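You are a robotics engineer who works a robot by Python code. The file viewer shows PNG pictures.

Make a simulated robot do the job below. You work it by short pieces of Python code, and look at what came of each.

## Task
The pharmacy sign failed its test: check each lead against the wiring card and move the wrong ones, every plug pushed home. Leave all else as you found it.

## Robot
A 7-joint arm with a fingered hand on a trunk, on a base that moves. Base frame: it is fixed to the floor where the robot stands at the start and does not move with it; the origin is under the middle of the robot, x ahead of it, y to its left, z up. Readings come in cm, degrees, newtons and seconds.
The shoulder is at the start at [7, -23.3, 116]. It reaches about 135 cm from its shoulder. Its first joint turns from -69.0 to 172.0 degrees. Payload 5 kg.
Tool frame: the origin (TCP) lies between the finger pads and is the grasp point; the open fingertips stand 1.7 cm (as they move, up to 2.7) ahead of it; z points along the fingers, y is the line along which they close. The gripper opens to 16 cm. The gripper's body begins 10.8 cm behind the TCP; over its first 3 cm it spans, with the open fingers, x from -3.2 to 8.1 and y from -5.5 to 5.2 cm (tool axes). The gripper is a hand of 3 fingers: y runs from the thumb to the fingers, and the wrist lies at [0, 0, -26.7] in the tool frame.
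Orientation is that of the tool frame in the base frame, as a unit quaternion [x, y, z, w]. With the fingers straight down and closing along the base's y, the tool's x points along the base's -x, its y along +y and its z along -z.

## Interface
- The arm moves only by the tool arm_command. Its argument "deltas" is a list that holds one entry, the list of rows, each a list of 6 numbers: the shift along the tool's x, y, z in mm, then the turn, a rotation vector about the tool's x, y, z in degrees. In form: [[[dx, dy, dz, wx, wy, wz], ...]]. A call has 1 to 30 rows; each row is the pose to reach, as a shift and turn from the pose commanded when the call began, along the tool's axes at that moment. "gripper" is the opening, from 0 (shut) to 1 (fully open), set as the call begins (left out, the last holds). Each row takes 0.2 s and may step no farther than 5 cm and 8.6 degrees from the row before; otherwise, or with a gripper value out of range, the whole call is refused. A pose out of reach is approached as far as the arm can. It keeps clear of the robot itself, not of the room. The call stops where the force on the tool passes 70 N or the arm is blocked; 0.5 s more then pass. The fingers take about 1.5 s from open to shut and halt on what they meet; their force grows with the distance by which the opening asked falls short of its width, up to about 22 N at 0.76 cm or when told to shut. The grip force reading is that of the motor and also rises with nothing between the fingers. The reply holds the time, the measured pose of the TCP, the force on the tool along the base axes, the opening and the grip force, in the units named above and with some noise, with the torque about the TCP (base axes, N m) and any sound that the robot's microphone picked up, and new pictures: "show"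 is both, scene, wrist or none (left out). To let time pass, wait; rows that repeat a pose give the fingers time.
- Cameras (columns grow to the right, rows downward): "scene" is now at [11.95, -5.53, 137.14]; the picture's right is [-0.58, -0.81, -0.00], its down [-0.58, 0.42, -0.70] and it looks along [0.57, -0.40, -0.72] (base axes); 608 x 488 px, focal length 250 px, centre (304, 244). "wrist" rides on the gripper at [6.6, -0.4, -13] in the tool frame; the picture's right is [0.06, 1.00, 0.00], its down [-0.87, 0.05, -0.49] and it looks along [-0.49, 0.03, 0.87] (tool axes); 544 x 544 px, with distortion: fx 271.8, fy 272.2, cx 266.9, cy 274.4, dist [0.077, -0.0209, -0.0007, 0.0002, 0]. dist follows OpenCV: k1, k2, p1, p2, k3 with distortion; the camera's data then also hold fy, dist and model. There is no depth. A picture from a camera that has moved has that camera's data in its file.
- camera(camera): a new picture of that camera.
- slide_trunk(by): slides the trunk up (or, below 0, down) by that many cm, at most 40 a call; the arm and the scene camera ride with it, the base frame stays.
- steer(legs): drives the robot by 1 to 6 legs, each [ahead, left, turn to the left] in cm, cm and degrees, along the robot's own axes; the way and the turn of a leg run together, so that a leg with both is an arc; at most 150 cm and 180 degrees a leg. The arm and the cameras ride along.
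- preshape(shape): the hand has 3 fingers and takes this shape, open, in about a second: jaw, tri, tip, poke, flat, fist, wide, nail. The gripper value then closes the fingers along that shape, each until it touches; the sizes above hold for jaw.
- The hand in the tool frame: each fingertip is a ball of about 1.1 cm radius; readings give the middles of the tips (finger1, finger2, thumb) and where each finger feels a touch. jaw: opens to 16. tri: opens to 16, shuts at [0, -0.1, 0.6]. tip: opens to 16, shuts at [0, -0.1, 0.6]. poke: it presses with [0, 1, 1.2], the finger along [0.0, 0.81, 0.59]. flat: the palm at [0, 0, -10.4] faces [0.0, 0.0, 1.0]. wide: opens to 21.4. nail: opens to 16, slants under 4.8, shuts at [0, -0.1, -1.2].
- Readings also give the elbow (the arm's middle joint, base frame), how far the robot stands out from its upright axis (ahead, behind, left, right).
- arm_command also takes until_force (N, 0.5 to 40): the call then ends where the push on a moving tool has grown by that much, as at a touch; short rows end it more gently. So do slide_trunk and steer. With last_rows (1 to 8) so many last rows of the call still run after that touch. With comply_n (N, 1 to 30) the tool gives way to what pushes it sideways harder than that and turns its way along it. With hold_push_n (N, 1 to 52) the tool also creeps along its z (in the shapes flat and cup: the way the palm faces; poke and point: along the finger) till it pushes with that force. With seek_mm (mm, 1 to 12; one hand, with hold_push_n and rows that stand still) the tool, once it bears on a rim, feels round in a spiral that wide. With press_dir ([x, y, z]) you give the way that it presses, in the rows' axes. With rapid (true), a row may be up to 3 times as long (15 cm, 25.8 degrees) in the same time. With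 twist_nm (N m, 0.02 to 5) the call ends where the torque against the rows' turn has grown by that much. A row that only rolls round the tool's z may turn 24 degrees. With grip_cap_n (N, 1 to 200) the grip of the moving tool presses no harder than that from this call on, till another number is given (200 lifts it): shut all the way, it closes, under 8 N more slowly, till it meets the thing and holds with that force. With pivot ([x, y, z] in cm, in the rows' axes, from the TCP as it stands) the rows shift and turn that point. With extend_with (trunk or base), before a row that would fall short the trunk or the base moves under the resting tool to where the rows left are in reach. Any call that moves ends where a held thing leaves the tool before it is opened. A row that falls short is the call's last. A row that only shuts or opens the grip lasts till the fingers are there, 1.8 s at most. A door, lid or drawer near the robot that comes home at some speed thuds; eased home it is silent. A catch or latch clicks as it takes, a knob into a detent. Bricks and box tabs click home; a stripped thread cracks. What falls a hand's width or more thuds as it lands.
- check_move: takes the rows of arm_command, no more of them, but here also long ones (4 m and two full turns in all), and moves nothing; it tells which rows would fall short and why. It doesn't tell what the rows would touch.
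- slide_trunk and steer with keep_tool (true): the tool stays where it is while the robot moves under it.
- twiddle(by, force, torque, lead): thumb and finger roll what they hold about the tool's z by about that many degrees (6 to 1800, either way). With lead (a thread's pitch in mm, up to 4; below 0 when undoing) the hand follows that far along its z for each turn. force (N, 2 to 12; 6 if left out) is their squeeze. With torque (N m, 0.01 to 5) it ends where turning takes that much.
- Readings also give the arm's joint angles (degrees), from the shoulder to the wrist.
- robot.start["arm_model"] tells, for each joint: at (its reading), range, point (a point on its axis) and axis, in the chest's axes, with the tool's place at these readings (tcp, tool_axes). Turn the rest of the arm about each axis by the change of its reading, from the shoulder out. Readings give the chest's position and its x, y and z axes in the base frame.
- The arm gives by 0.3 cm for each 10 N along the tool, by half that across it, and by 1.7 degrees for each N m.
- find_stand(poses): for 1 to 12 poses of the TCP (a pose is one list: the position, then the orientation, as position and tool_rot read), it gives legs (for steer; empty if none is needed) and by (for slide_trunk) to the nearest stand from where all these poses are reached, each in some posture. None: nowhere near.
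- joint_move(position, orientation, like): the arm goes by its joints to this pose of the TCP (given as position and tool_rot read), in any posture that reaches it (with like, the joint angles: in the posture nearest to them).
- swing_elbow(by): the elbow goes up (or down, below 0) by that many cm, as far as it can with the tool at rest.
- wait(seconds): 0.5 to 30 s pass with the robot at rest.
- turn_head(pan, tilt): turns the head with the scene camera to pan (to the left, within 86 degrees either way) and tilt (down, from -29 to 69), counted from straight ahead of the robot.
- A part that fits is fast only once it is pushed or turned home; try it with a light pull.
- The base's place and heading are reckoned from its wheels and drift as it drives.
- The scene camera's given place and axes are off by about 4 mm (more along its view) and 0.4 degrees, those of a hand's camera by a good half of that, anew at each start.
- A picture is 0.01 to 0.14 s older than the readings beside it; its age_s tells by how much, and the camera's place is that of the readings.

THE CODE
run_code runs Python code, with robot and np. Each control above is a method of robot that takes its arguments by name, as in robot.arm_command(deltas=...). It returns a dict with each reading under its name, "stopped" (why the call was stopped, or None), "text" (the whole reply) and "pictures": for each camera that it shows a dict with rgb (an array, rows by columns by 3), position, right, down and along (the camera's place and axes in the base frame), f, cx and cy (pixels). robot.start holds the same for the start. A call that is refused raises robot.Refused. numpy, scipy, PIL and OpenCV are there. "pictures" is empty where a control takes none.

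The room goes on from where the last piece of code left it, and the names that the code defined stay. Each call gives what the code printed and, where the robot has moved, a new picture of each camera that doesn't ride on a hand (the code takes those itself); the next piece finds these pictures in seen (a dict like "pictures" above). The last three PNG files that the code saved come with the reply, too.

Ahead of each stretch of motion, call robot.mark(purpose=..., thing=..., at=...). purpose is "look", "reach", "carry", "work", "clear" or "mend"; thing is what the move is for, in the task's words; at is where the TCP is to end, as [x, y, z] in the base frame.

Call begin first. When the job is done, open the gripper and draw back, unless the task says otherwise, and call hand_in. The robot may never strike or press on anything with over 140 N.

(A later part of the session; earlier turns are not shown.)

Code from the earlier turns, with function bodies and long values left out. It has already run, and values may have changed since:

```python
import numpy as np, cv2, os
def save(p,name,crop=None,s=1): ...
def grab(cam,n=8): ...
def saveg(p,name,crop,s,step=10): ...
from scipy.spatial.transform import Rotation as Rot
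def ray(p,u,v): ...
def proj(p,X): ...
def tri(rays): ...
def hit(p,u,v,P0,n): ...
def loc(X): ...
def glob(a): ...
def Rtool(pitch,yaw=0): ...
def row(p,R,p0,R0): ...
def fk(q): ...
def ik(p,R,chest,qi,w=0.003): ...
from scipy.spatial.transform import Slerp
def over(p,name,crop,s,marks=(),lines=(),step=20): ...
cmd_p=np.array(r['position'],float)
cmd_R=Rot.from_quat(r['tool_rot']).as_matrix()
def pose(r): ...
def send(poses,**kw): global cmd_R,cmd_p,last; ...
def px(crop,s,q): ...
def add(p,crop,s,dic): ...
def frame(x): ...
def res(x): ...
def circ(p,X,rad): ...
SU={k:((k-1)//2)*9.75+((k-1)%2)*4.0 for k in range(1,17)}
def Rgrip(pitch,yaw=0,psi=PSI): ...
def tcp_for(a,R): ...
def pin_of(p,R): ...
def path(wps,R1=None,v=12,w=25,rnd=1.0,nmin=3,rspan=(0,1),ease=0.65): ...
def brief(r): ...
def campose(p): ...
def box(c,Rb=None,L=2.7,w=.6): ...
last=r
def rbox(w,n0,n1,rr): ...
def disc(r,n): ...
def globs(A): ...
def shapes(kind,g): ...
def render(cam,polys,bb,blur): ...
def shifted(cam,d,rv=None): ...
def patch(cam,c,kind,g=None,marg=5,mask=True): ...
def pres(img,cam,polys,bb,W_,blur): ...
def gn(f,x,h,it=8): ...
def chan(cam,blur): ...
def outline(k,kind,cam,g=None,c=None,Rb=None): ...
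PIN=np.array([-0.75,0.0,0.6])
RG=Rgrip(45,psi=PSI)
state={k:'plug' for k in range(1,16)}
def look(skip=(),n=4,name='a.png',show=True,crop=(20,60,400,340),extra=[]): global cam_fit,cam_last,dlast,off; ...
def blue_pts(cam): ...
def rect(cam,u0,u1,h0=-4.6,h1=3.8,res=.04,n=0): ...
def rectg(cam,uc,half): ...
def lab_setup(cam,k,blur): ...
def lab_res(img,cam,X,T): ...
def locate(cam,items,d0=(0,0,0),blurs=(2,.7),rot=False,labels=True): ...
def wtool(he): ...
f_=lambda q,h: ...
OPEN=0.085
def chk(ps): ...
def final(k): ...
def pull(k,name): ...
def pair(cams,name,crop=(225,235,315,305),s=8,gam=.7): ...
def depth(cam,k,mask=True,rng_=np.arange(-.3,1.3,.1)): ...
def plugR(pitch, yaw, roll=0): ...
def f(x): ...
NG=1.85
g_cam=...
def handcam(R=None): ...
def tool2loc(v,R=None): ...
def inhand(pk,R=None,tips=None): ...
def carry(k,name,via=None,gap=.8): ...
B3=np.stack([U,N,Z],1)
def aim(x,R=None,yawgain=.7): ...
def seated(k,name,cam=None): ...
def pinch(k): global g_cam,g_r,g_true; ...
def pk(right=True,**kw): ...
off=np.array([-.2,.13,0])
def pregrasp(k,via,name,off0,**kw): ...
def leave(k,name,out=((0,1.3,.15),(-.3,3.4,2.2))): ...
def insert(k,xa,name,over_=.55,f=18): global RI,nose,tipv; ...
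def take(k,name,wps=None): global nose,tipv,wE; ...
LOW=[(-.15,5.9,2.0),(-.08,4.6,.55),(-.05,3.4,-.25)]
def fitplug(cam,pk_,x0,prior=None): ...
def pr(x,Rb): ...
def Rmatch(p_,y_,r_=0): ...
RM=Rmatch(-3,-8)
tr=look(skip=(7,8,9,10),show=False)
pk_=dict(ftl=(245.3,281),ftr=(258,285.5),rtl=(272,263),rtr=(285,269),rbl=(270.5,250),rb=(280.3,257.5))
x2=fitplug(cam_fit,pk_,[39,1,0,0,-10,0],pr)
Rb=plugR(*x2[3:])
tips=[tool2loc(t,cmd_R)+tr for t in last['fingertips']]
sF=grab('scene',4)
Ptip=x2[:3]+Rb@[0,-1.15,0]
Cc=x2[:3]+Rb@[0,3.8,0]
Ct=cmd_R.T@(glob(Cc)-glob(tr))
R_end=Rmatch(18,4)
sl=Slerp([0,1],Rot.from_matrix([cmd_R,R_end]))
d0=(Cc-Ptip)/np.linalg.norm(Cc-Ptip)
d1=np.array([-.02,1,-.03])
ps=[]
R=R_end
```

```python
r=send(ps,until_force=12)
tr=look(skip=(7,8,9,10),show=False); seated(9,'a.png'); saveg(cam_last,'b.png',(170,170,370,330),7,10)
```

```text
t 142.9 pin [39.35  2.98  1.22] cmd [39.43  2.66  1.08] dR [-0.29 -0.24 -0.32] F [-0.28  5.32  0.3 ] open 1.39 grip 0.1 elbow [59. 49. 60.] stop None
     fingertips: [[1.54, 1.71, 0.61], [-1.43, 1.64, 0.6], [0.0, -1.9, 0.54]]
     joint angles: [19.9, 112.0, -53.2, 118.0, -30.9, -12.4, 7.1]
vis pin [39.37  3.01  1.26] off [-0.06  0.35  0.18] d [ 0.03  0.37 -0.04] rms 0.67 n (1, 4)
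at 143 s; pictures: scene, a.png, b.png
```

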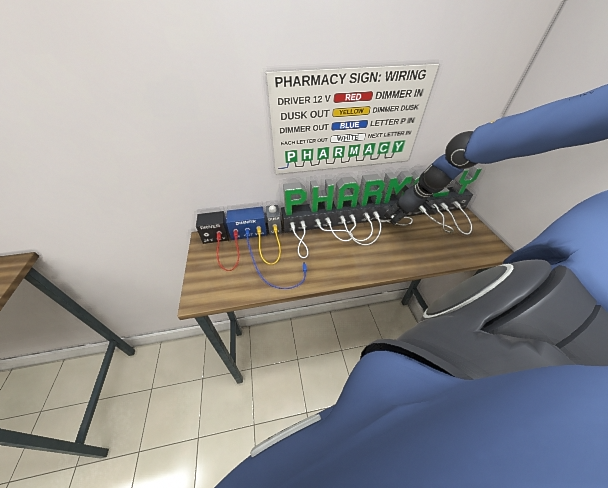

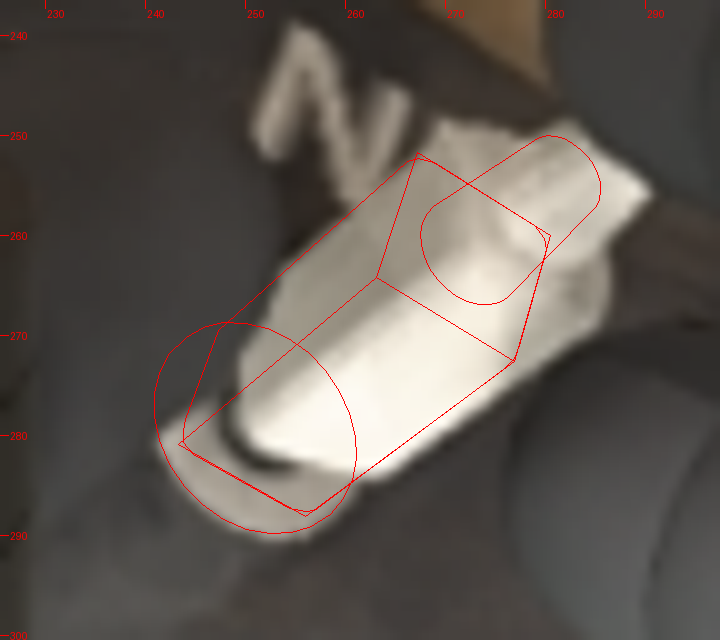

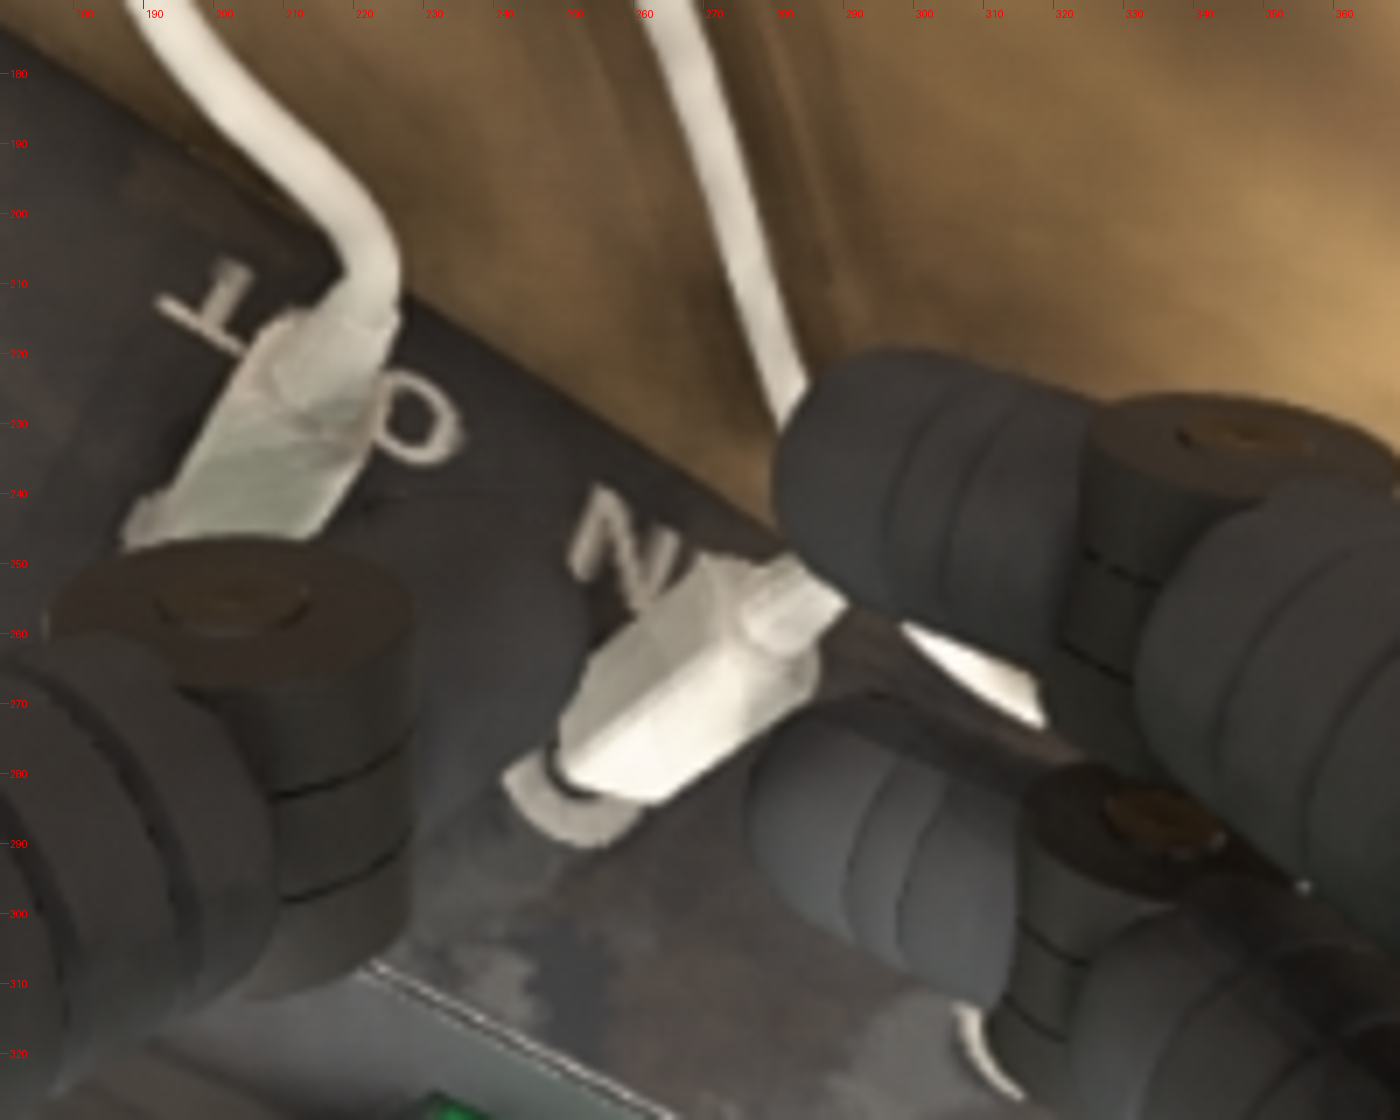

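```python
x2=fitplug(cam_fit,dict(ftl=(249.5,280.3),ftr=(263,284),rtl=(273.5,262),rtr=(285.5,268.5),rbl=(269.5,248.7),rb=(280.3,257)),[39,1,0,0,0,0],pr)
c=pin_of(cmd_p,cmd_R)
r=send(path([c+[.08,-.6,0]],cmd_R,v=1.2,ease=0),until_force=9)
tr=look(skip=(7,8,9,10),show=False); seated(9,'a.png')
```

```text
nose [38.98  0.58 -0.02] pitch,yaw,roll [-1.51 -1.64 18.9 ] tip [39.02 -0.57  0.01] grip pt [38.93  2.37 -0.06] rms 0.8350570972114325
t 144.1 pin [39.55  2.39  1.15] cmd [39.51  2.06  1.08] dR [-0.24  0.15 -0.12] F [-1.8  10.33  0.2 ] open 1.47 grip 0.0 elbow [59. 49. 59.] stop None
     fingertips: [[1.53, 1.98, 0.66], [-1.51, 1.75, 0.59], [0.03, -1.76, 0.42]]
     touch: [[0.76, 1.6, 1.13], [-0.93, 1.42, 1.38], [0.68, -2.57, 1.34]]
     joint angles: [19.7, 111.5, -52.4, 117.0, -31.8, -11.5, 6.8]
vis pin [39.55  2.5   1.21] off [0.04 0.44 0.14] d [0.11 0.29 0.06] rms 0.67 n (1, 4)
at 144 s; pictures: scene, a.png
```

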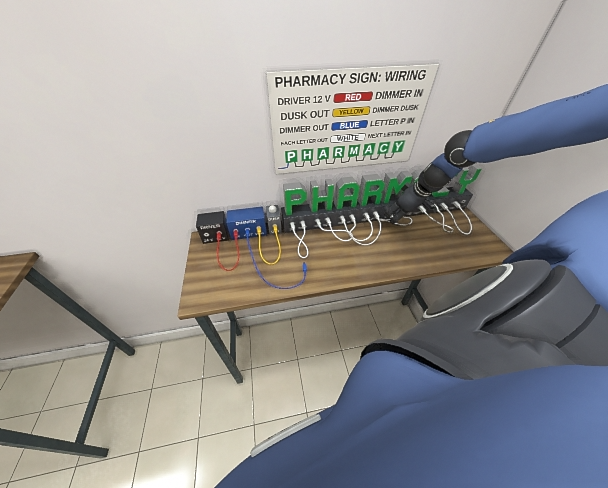

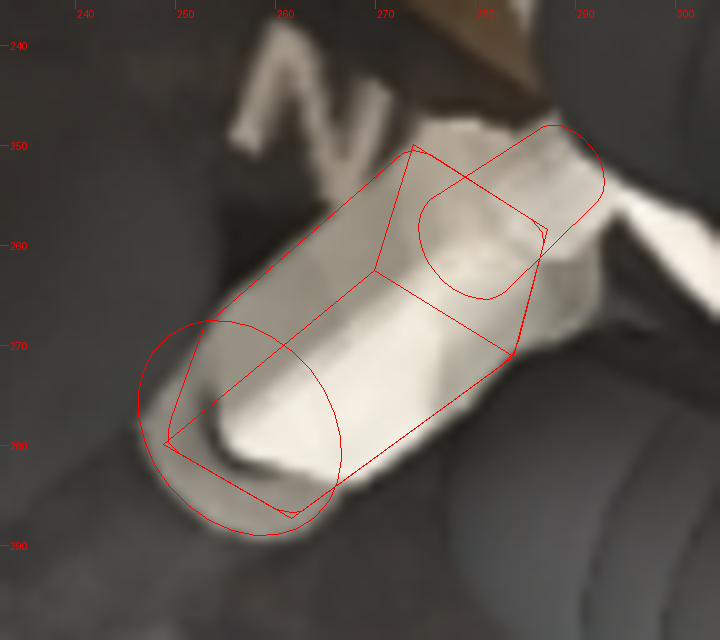

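```python
RM=Rmatch(0,0,15); off=np.array([-.08,-.03,.03])
tgt=np.array([38.97,2.25,-.06])
r=send(path([np.array([39.25,3.5,1.05])-off,np.array([38.95,3.6,-.15])-off,tgt-off],RM,v=3,w=18,rnd=.3,rspan=(.15,.7)),until_force=14)
tr=look(skip=(7,8,9,10),show=False); seated(9,'a.png'); saveg(cam_last,'b.png',(170,170,370,330),7,10)
```

```text
t 146.8 pin [39.25  2.37 -0.04] cmd [39.05  2.28 -0.09] dR [-0.39 -0.41 -0.24] F [ 0.24 -0.44  1.3 ] open 1.49 grip 0.1 elbow [60. 48. 56.] stop None
     fingertips: [[1.49, 1.7, 0.62], [-1.51, 1.75, 0.59], [-0.05, -1.9, 0.5]]
     joint angles: [18.5, 108.2, -60.6, 125.3, -14.2, -45.8, -4.9]
vis pin [39.27  2.32 -0.05] off [0.22 0.04 0.04] d [ 0.03  0.23 -0.09] rms 0.58 n (2, 3)
at 147 s; pictures: scene, a.png, b.png
```

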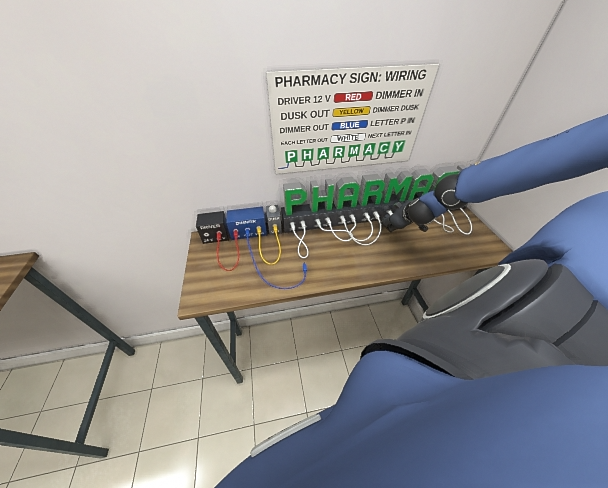

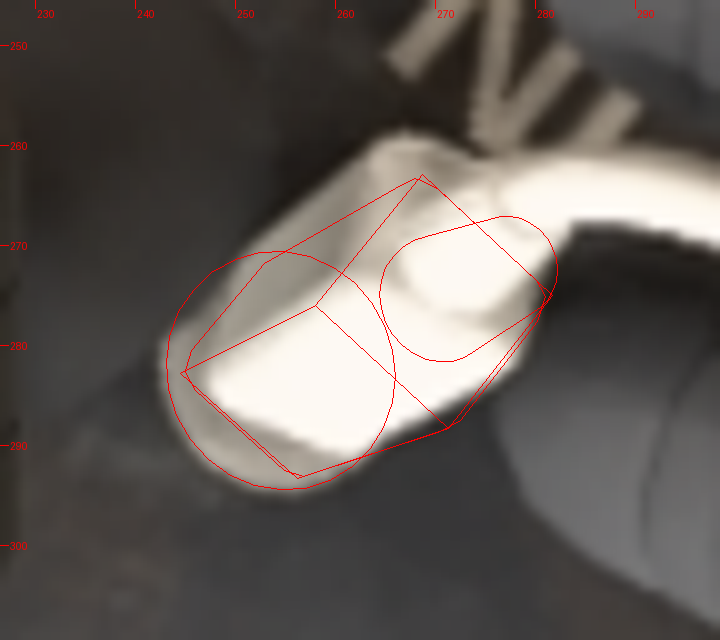

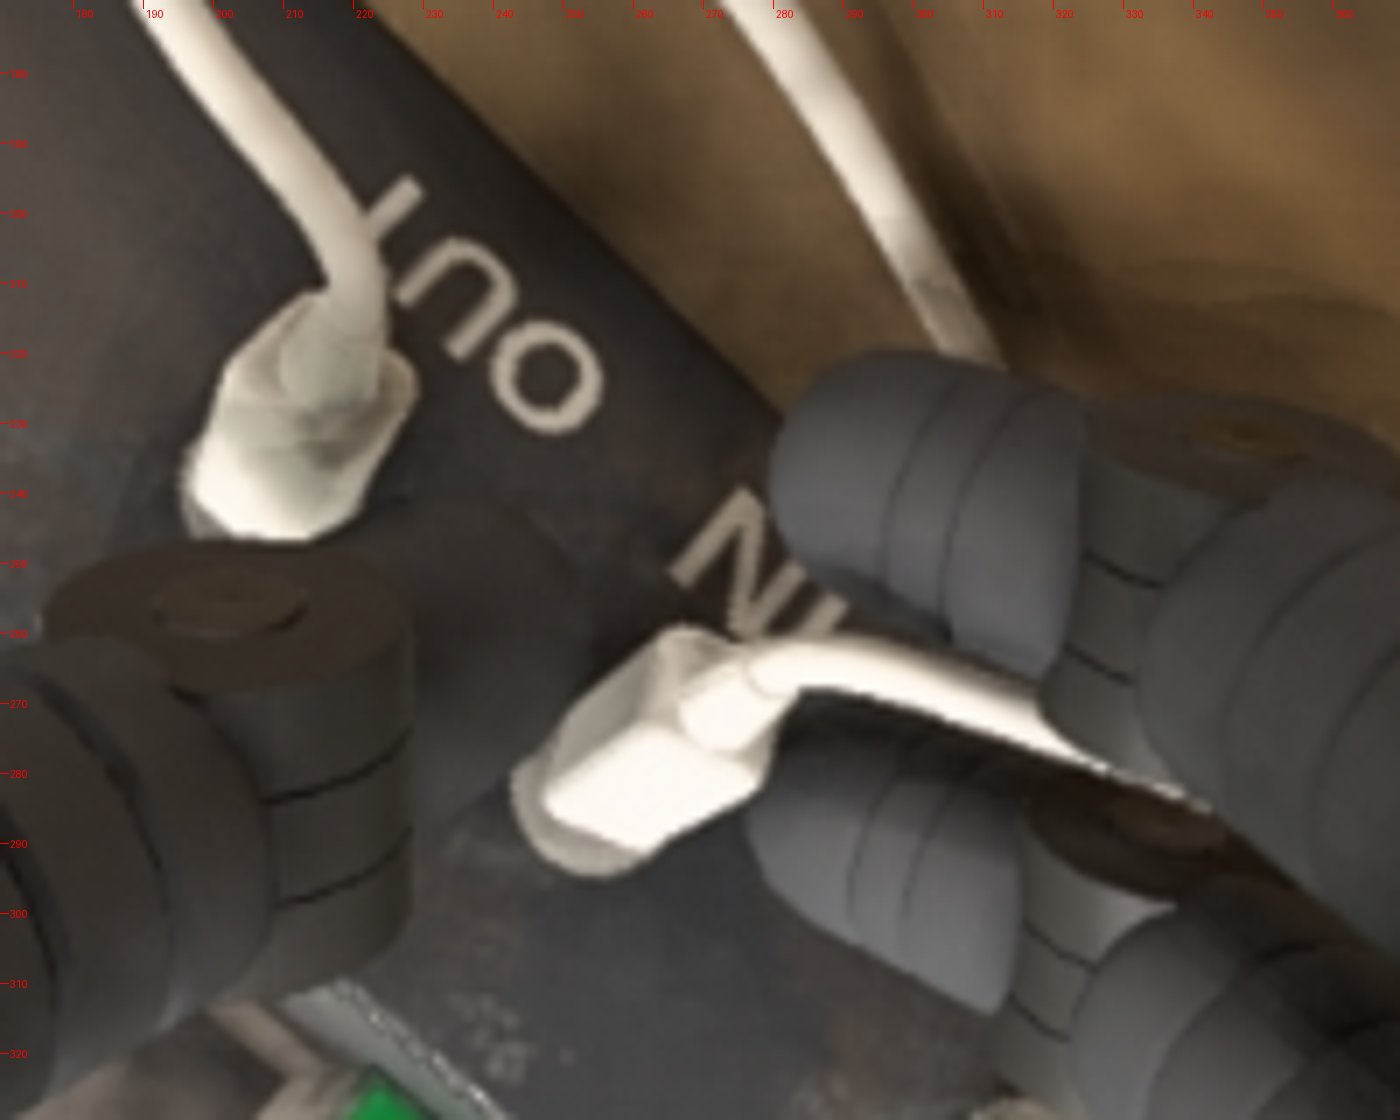

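```python
def pinch(k):
    global g_cam,g_r
    r=send([(cmd_p,cmd_R)]*3,gripper=0.0,grip_cap_n=200)
    if r['grip_force']<17: r=send([(cmd_p,cmd_R)]*2)
    g_cam=grab('wrist',1); g_r=r
    return r['grip_force']>=17
r=send(path([pin_of(cmd_p,cmd_R)+[-.27,-.05,-.1]],RM,nmin=1))
if pinch(9):
    robot.mark(purpose='work',thing='pull out the white plug in M IN',at=list(map(float,tcp_for([SU[9],4.3,0],RM))))
    r=send(path([pin_of(cmd_p,cmd_R)+[0,2.1,0.05]],RM,v=4),until_force=30); state[9]='empty'; wE=grab('wrist',1)
    print(r['touch']); pair([g_cam,wE],'a.png')
```

```text
t 147.4 pin [38.83  2.27 -0.23] cmd [38.78  2.23 -0.19] dR [-0.39 -0.41 -0.24] F [0.08 0.4  0.  ] open 1.49 grip 0.1 elbow [60. 47. 56.] stop None
     fingertips: [[1.49, 1.7, 0.62], [-1.51, 1.75, 0.59], [-0.05, -1.9, 0.5]]
     joint angles: [18.5, 107.8, -60.3, 125.4, -14.7, -46.2, -4.7]
t 149.7 pin [38.84  2.27 -0.25] cmd [38.78  2.23 -0.19] dR [-0.45 -0.55 -0.34] F [-0.21 -2.11  1.2 ] open 0.21 grip 16.2 elbow [60. 47. 56.] stop None
     mean force: [0.47, -0.23, 0.42]
     fingertips: [[1.55, 0.17, 0.38], [-1.44, 1.21, 0.67], [0.04, -1.44, 0.35]]
     touch: [-, [-1.16, 0.42, 0.64], [-0.32, -0.68, 0.53]]
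     joint angles: [18.5, 107.9, -60.4, 125.4, -14.3, -46.3, -4.8]
t 150.2 pin [38.86  2.25 -0.25] cmd [38.78  2.23 -0.19] dR [-0.53 -0.38 -0.16] F [ 0.93 -2.97  2.2 ] open 0.22 grip 22.1 elbow [60. 47. 56.] stop None
     mean force: [2.63, -0.62, 1.35]
     fingertips: [[1.47, -0.15, 0.31], [-1.42, 1.11, 0.61], [-0.05, -1.36, 0.42]]
     touch: [-, [-1.19, 0.49, 0.64], [-0.25, -0.5, 0.35]]
     joint angles: [18.5, 107.8, -60.4, 125.4, -14.3, -46.3, -4.8]
t 151.6 pin [38.93  4.44 -0.19] cmd [38.78  4.33 -0.14] dR [-0.46 -0.38 -0.28] F [-0.7  1.1 -0.6] open 0.17 grip 9.5 elbow [60. 48. 57.] stop None
     fingertips: [[1.51, 0.01, 0.44], [-1.47, 1.22, 0.59], [-0.05, -1.36, 0.42]]
     touch: [-, [-1.09, 0.51, 0.61], [-0.3, -0.54, 0.37]]
     joint angles: [18.0, 109.2, -62.4, 127.5, -11.3, -47.4, -5.6]
[None, [-1.09, 0.51, 0.61], [-0.3, -0.54, 0.37]]
at 152 s; pictures: scene, a.png
```

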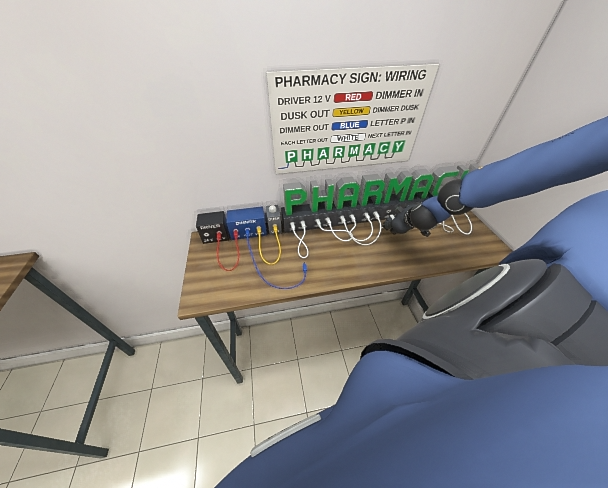

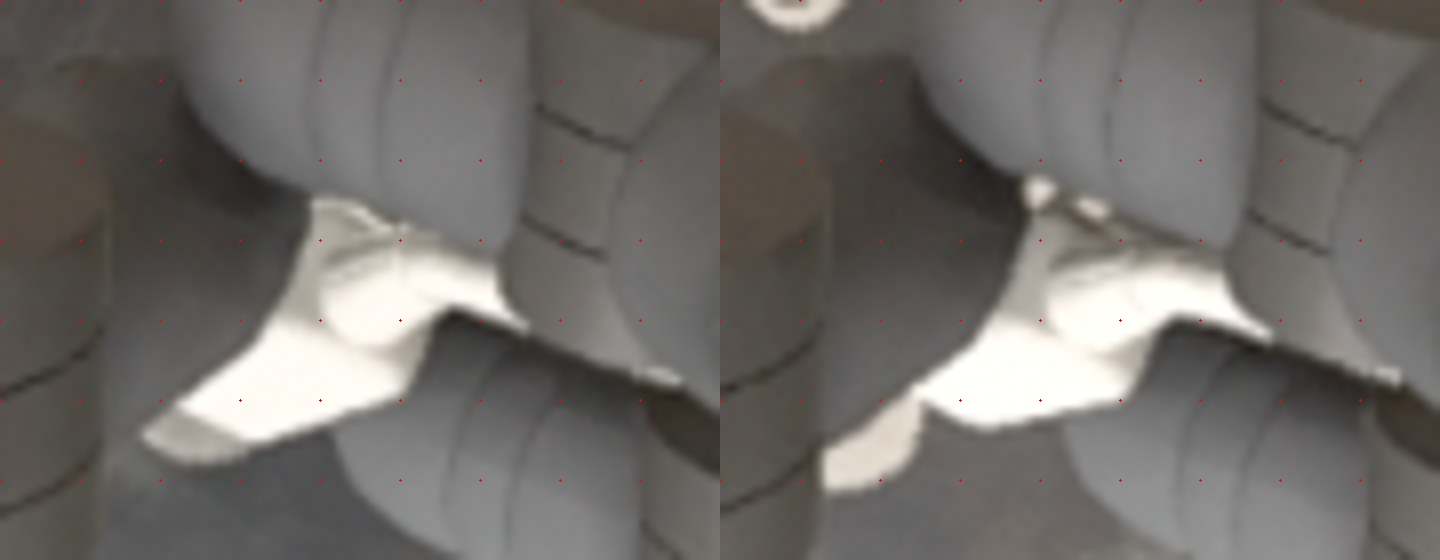

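```python
nose=np.array([.1,-1.58,0]); tipv=np.array([.14,-2.73,-.07])
off_c=np.array([-.12,-.08,0.05]); k=11
tr=carry(11,"white plug from M IN, to the second A's IN",gap=.9); print('tip',tr+tipv-[SU[k],0,0]); pair([wE,cam_last],'a.png')
over(cam_fit,'b.png',(0,100,400,330),3.8,[],outline(13,'plug',cam_fit)+outline(12,'plug',cam_fit),20)
```

```text
t 153.7 pin [48.89  3.91  0.04] cmd [48.73  3.71  0.02] dR [-0.45 -0.09 -0.18] F [0.26 0.32 0.4 ] open 0.0 grip 10.0 elbow [60. 52. 62.] stop None
     fingertips: [[1.51, 0.01, 0.44], [-1.59, 1.21, 0.68], [-0.05, -1.36, 0.42]]
     touch: [-, [-1.13, 0.57, 0.71], [-0.18, -0.49, 0.53]]
     joint angles: [21.0, 115.8, -76.0, 117.3, 7.0, -20.9, -4.4]
vis pin [48.74  3.89 -0.  ] off [ 0.01  0.18 -0.02] d [-0.08  0.32 -0.15] rms 0.59 n (2, 4)
tip [ 0.13  1.16 -0.07]
at 154 s; pictures: scene, a.png, b.png
```

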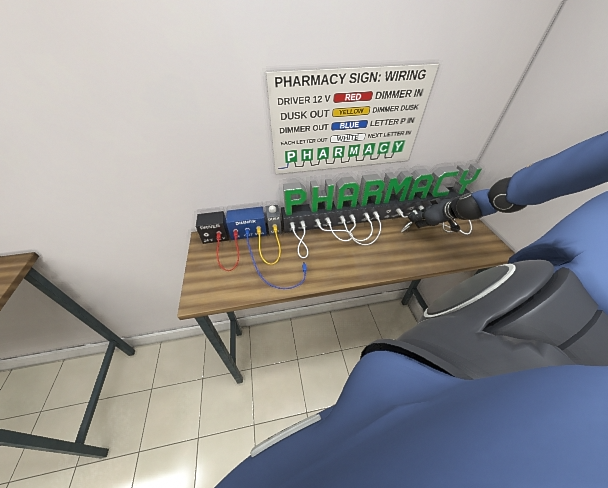

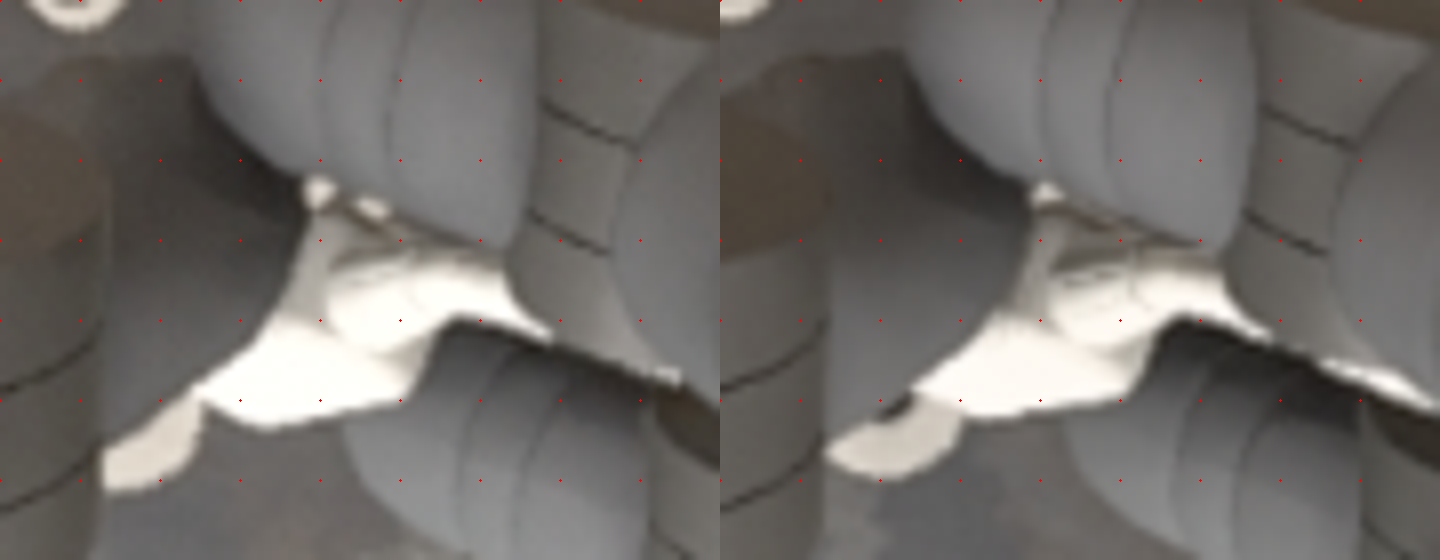

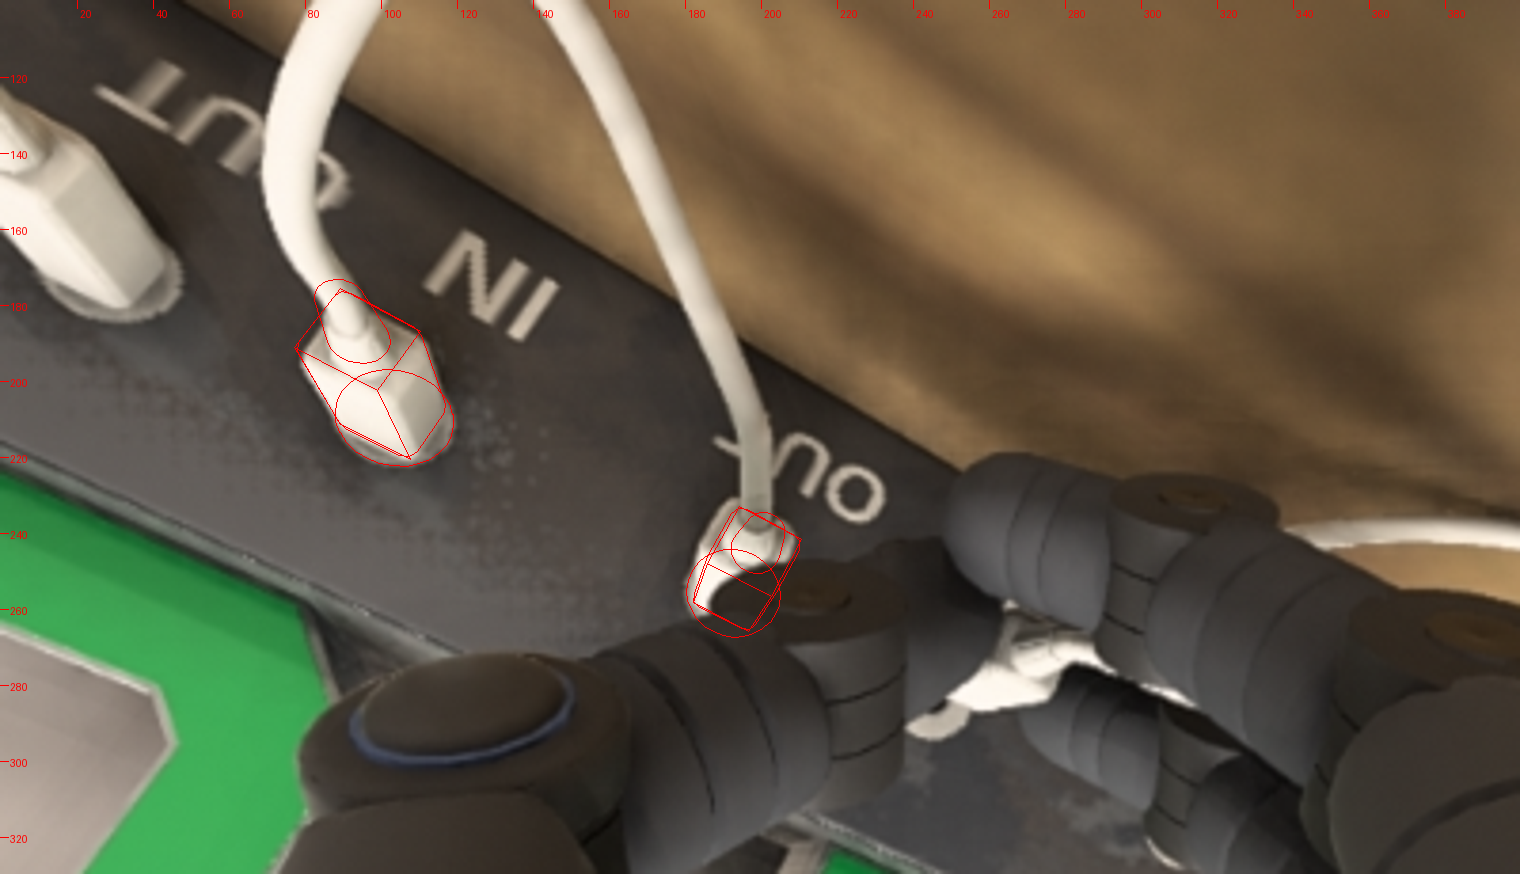

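```python
import inspect
xa=inhand(pk(ftr=(988,419),rtr=(1130,392),rtl=(1000,316),rbl=(1042,200),rb=(1097,302)),tips=last['fingertips'])
print(xa)
pair([wE,cam_last],'a.png')
```

```text
nose [ 0.1  -1.75 -0.06] pitch,yaw,roll [ 2.95 -2.18  3.03] pin tip [ 0.14 -2.9  -0.12] rms 0.7026333669518264
tips in plug frame [array([ 1.  ,  3.17, -1.46]), array([-1.49,  1.63,  0.12]), array([1.51, 1.81, 0.03])]
[ 0.1  -1.75 -0.06  2.95 -2.18  3.03]
at 154 s; pictures: a.png
```

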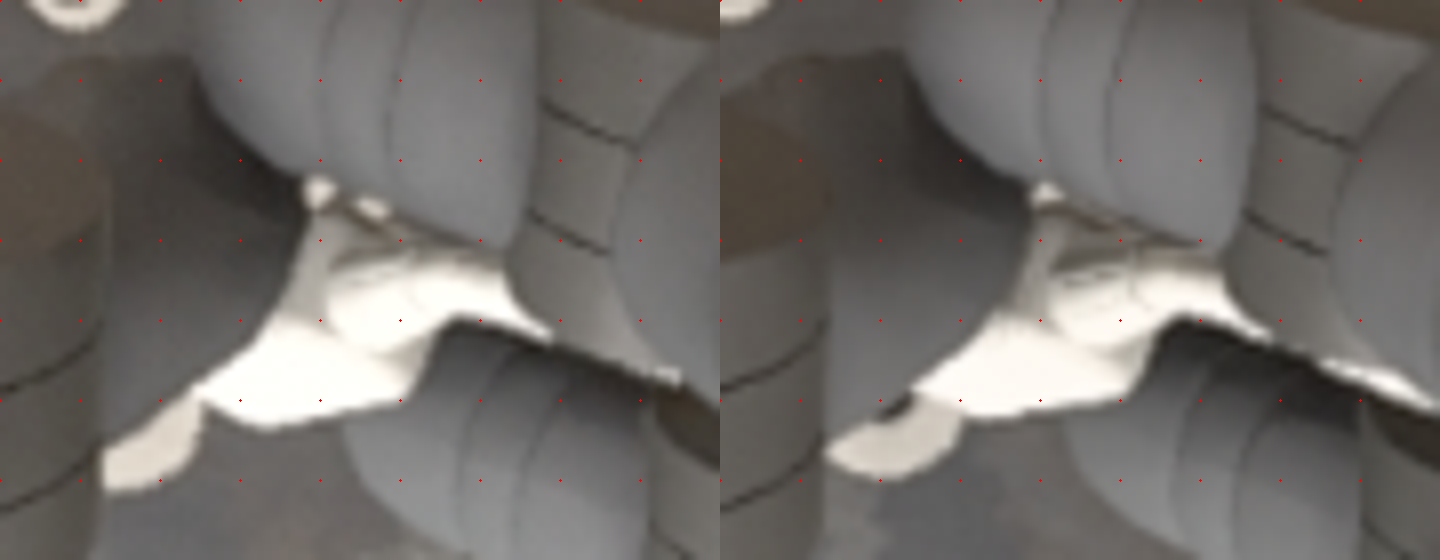

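```python
ok=insert(11,xa,"push the white plug home in the second A's IN")
print(ok); print(last['text'])
seated(11,'b.png')
```

```text
t 155.7 pin [48.91  1.72  0.06] cmd [48.73  1.52 -0.01] dR [-0.46 -0.18 -0.07] F [ 0.37  2.69 -0.5 ] open 0.0 grip 22.6 elbow [60. 51. 60.] stop None
     fingertips: [[1.47, -0.2, 0.43], [-1.47, 1.25, 0.72], [-0.06, -1.22, 0.32]]
     touch: [-, [-1.15, 0.6, 0.61], [-0.01, -0.45, 0.43]]
     joint angles: [21.5, 114.1, -76.6, 115.2, 10.5, -20.4, -7.3]
     heard: snap
vis pin [48.82  1.86  0.06] off [0.09 0.35 0.06] d [ 0.07  0.25 -0.1 ] rms 0.60 n (1, 4)
nose [0.12 0.11 0.08]
True
time: 155.7
position: [46.03, -70.06, 86.46]
tool_rot: [-0.037, 0.912, -0.181, 0.367]
contact_force: [-2.6, 0.8, -0.5]
moment: [-0.02, 0.0, 0.1]
opening: 0.0
grip_force: 22.6
shape: tip
fingertips: [[1.47, -0.2, 0.43], [-1.47, 1.25, 0.72], [-0.06, -1.22, 0.32]]
touch: [-, [-1.15, 0.6, 0.61], [-0.01, -0.45, 0.43]]
joint angles: [21.5, 114.1, -76.6, 115.2, 10.5, -20.4, -7.3]
elbow: [-2.67, -59.04, 146.77]
joints allow a turn about the tool's z of: [190.0, -170.0]
trunk travel left (down, up): [-67.2, 26.8]
robot x, y, heading: [-2.96, 17.11, -0.3]
stands out: [52.7, 28.0, 28.0, 92.5]
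chest position: [-2.86, 16.26, 128.28]
chest axes: [[1.0, -0.0034, -0.0006], [0.0034, 1.0, 0.0065], [0.0006, -0.0065, 1.0]]
head pan, tilt: [-35.4, 45.5]
heard: snap
stops so far: 1
at 156 s; pictures: scene, b.png
```

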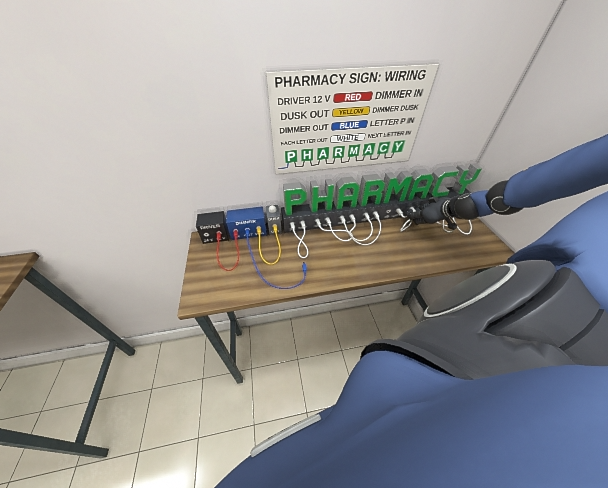

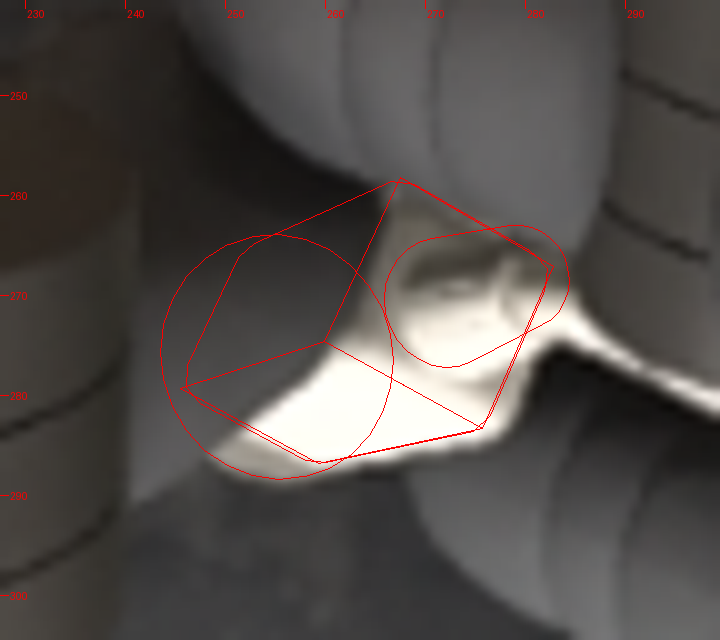

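```python
state[11]='plug'
leave(11,"white plug in the second A's IN")
over(cam_fit,'a.png',(60,60,460,460),3,[],sum([outline(k_,v,cam_fit) for k_,v in state.items() if abs(SU[k_]-48)<15],[]),20)
seated(11,'b.png')
```

```text
t 157.2 pin [48.4   5.19  2.15] cmd [48.31  4.92  2.19] dR [-0.28 -0.49 -0.29] F [0.49 0.1  0.4 ] open 1.5 grip 0.0 elbow [59. 53. 64.] stop None
     fingertips: [[1.53, 1.74, 0.52], [-1.52, 1.69, 0.66], [0.0, -1.88, 0.5]]
     joint angles: [21.2, 118.4, -76.4, 119.8, 7.7, -21.0, -3.8]
vis pin [48.27  5.32  2.2 ] off [-0.04  0.4   0.01] d [ 0.01  0.32 -0.25] rms 0.59 n (4, 4)
at 157 s; pictures: scene, a.png, b.png
```

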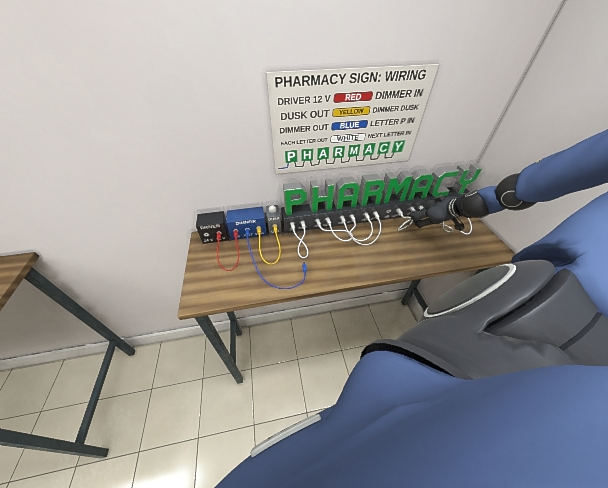

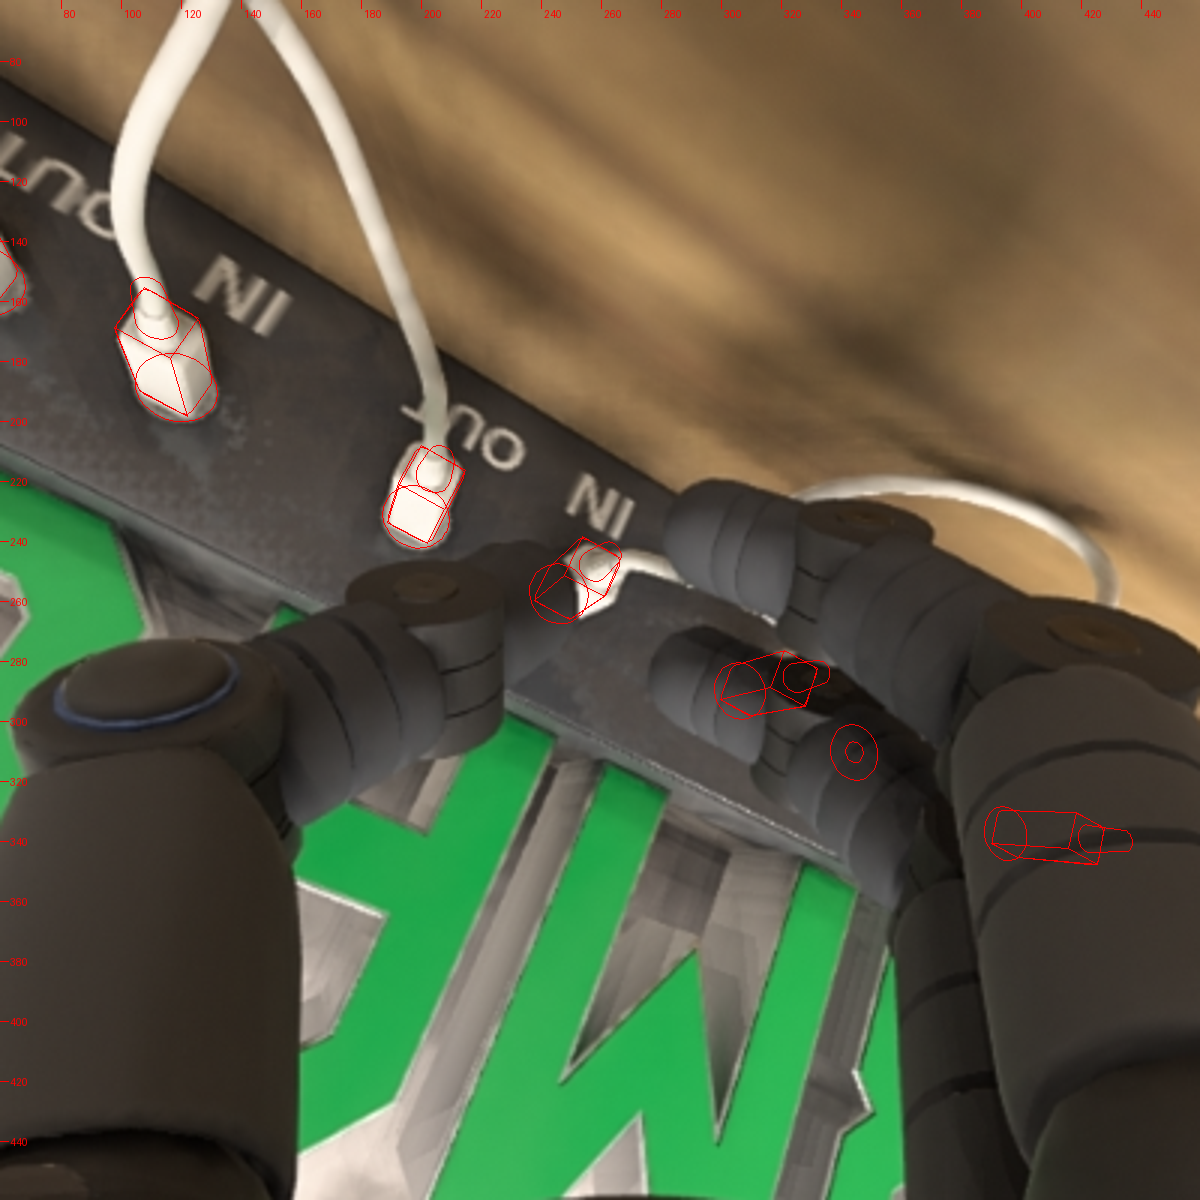

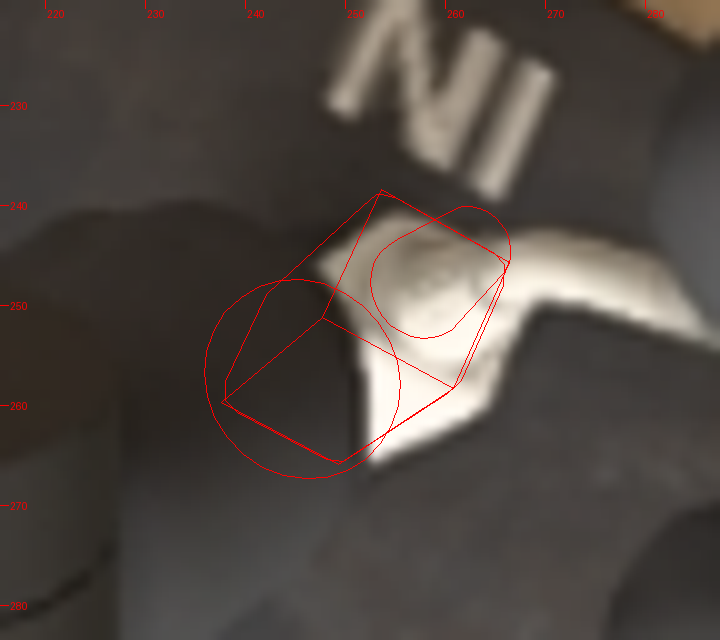

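```python
sc=grab('scene',6)
saveg(sc,'a.png',(280,195,430,275),9,10)
print(LOW, OPEN, NG, PIN, SU)
```

```text
[(-0.15, 5.9, 2.0), (-0.08, 4.6, 0.55), (-0.05, 3.4, -0.25)] 0.085 1.85 [-0.75  0.    0.6 ] {1: 0.0, 2: 4.0, 3: 9.75, 4: 13.75, 5: 19.5, 6: 23.5, 7: 29.25, 8: 33.25, 9: 39.0, 10: 43.0, 11: 48.75, 12: 52.75, 13: 58.5, 14: 62.5, 15: 68.25, 16: 72.25}
at 157 s; pictures: a.png
```

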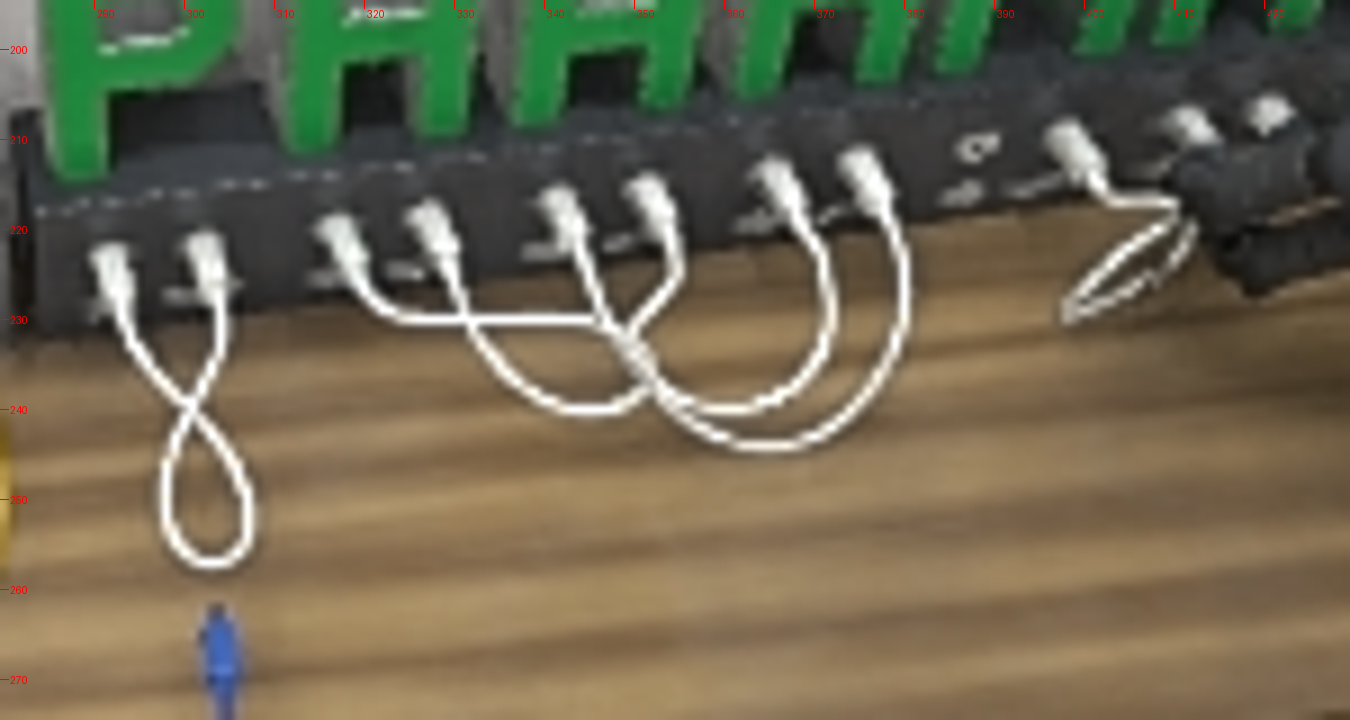

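```python
off0=np.array([0.0,-.25,0.0])
pregrasp(5,[[47.0,6.8,4.6],[21.5,7.3,4.8]],"white plug in the first A's IN",off0)
over(cam_fit,'a.png',(100,100,420,380),4,[],sum([outline(k_,v,cam_fit) for k_,v in state.items() if abs(SU[k_]-20)<15],[]),20)
```

```text
t 160.5 pin [19.13  5.17  1.68] cmd [19.    5.15  1.6 ] dR [-0.24 -0.51 -0.39] F [0.04 0.09 1.4 ] open 1.49 grip 0.0 elbow [59. 43. 45.] stop None
     fingertips: [[1.53, 1.74, 0.52], [-1.52, 1.69, 0.66], [0.0, -1.88, 0.5]]
     joint angles: [17.8, 95.4, -43.7, 135.3, -37.1, -53.2, 18.4]
vis pin [19.13  5.1   1.68] off [ 0.13 -0.05  0.08] d [ 0.04  0.22 -0.12] rms 0.62 n (4, 4)
at 160 s; pictures: scene, a.png
```

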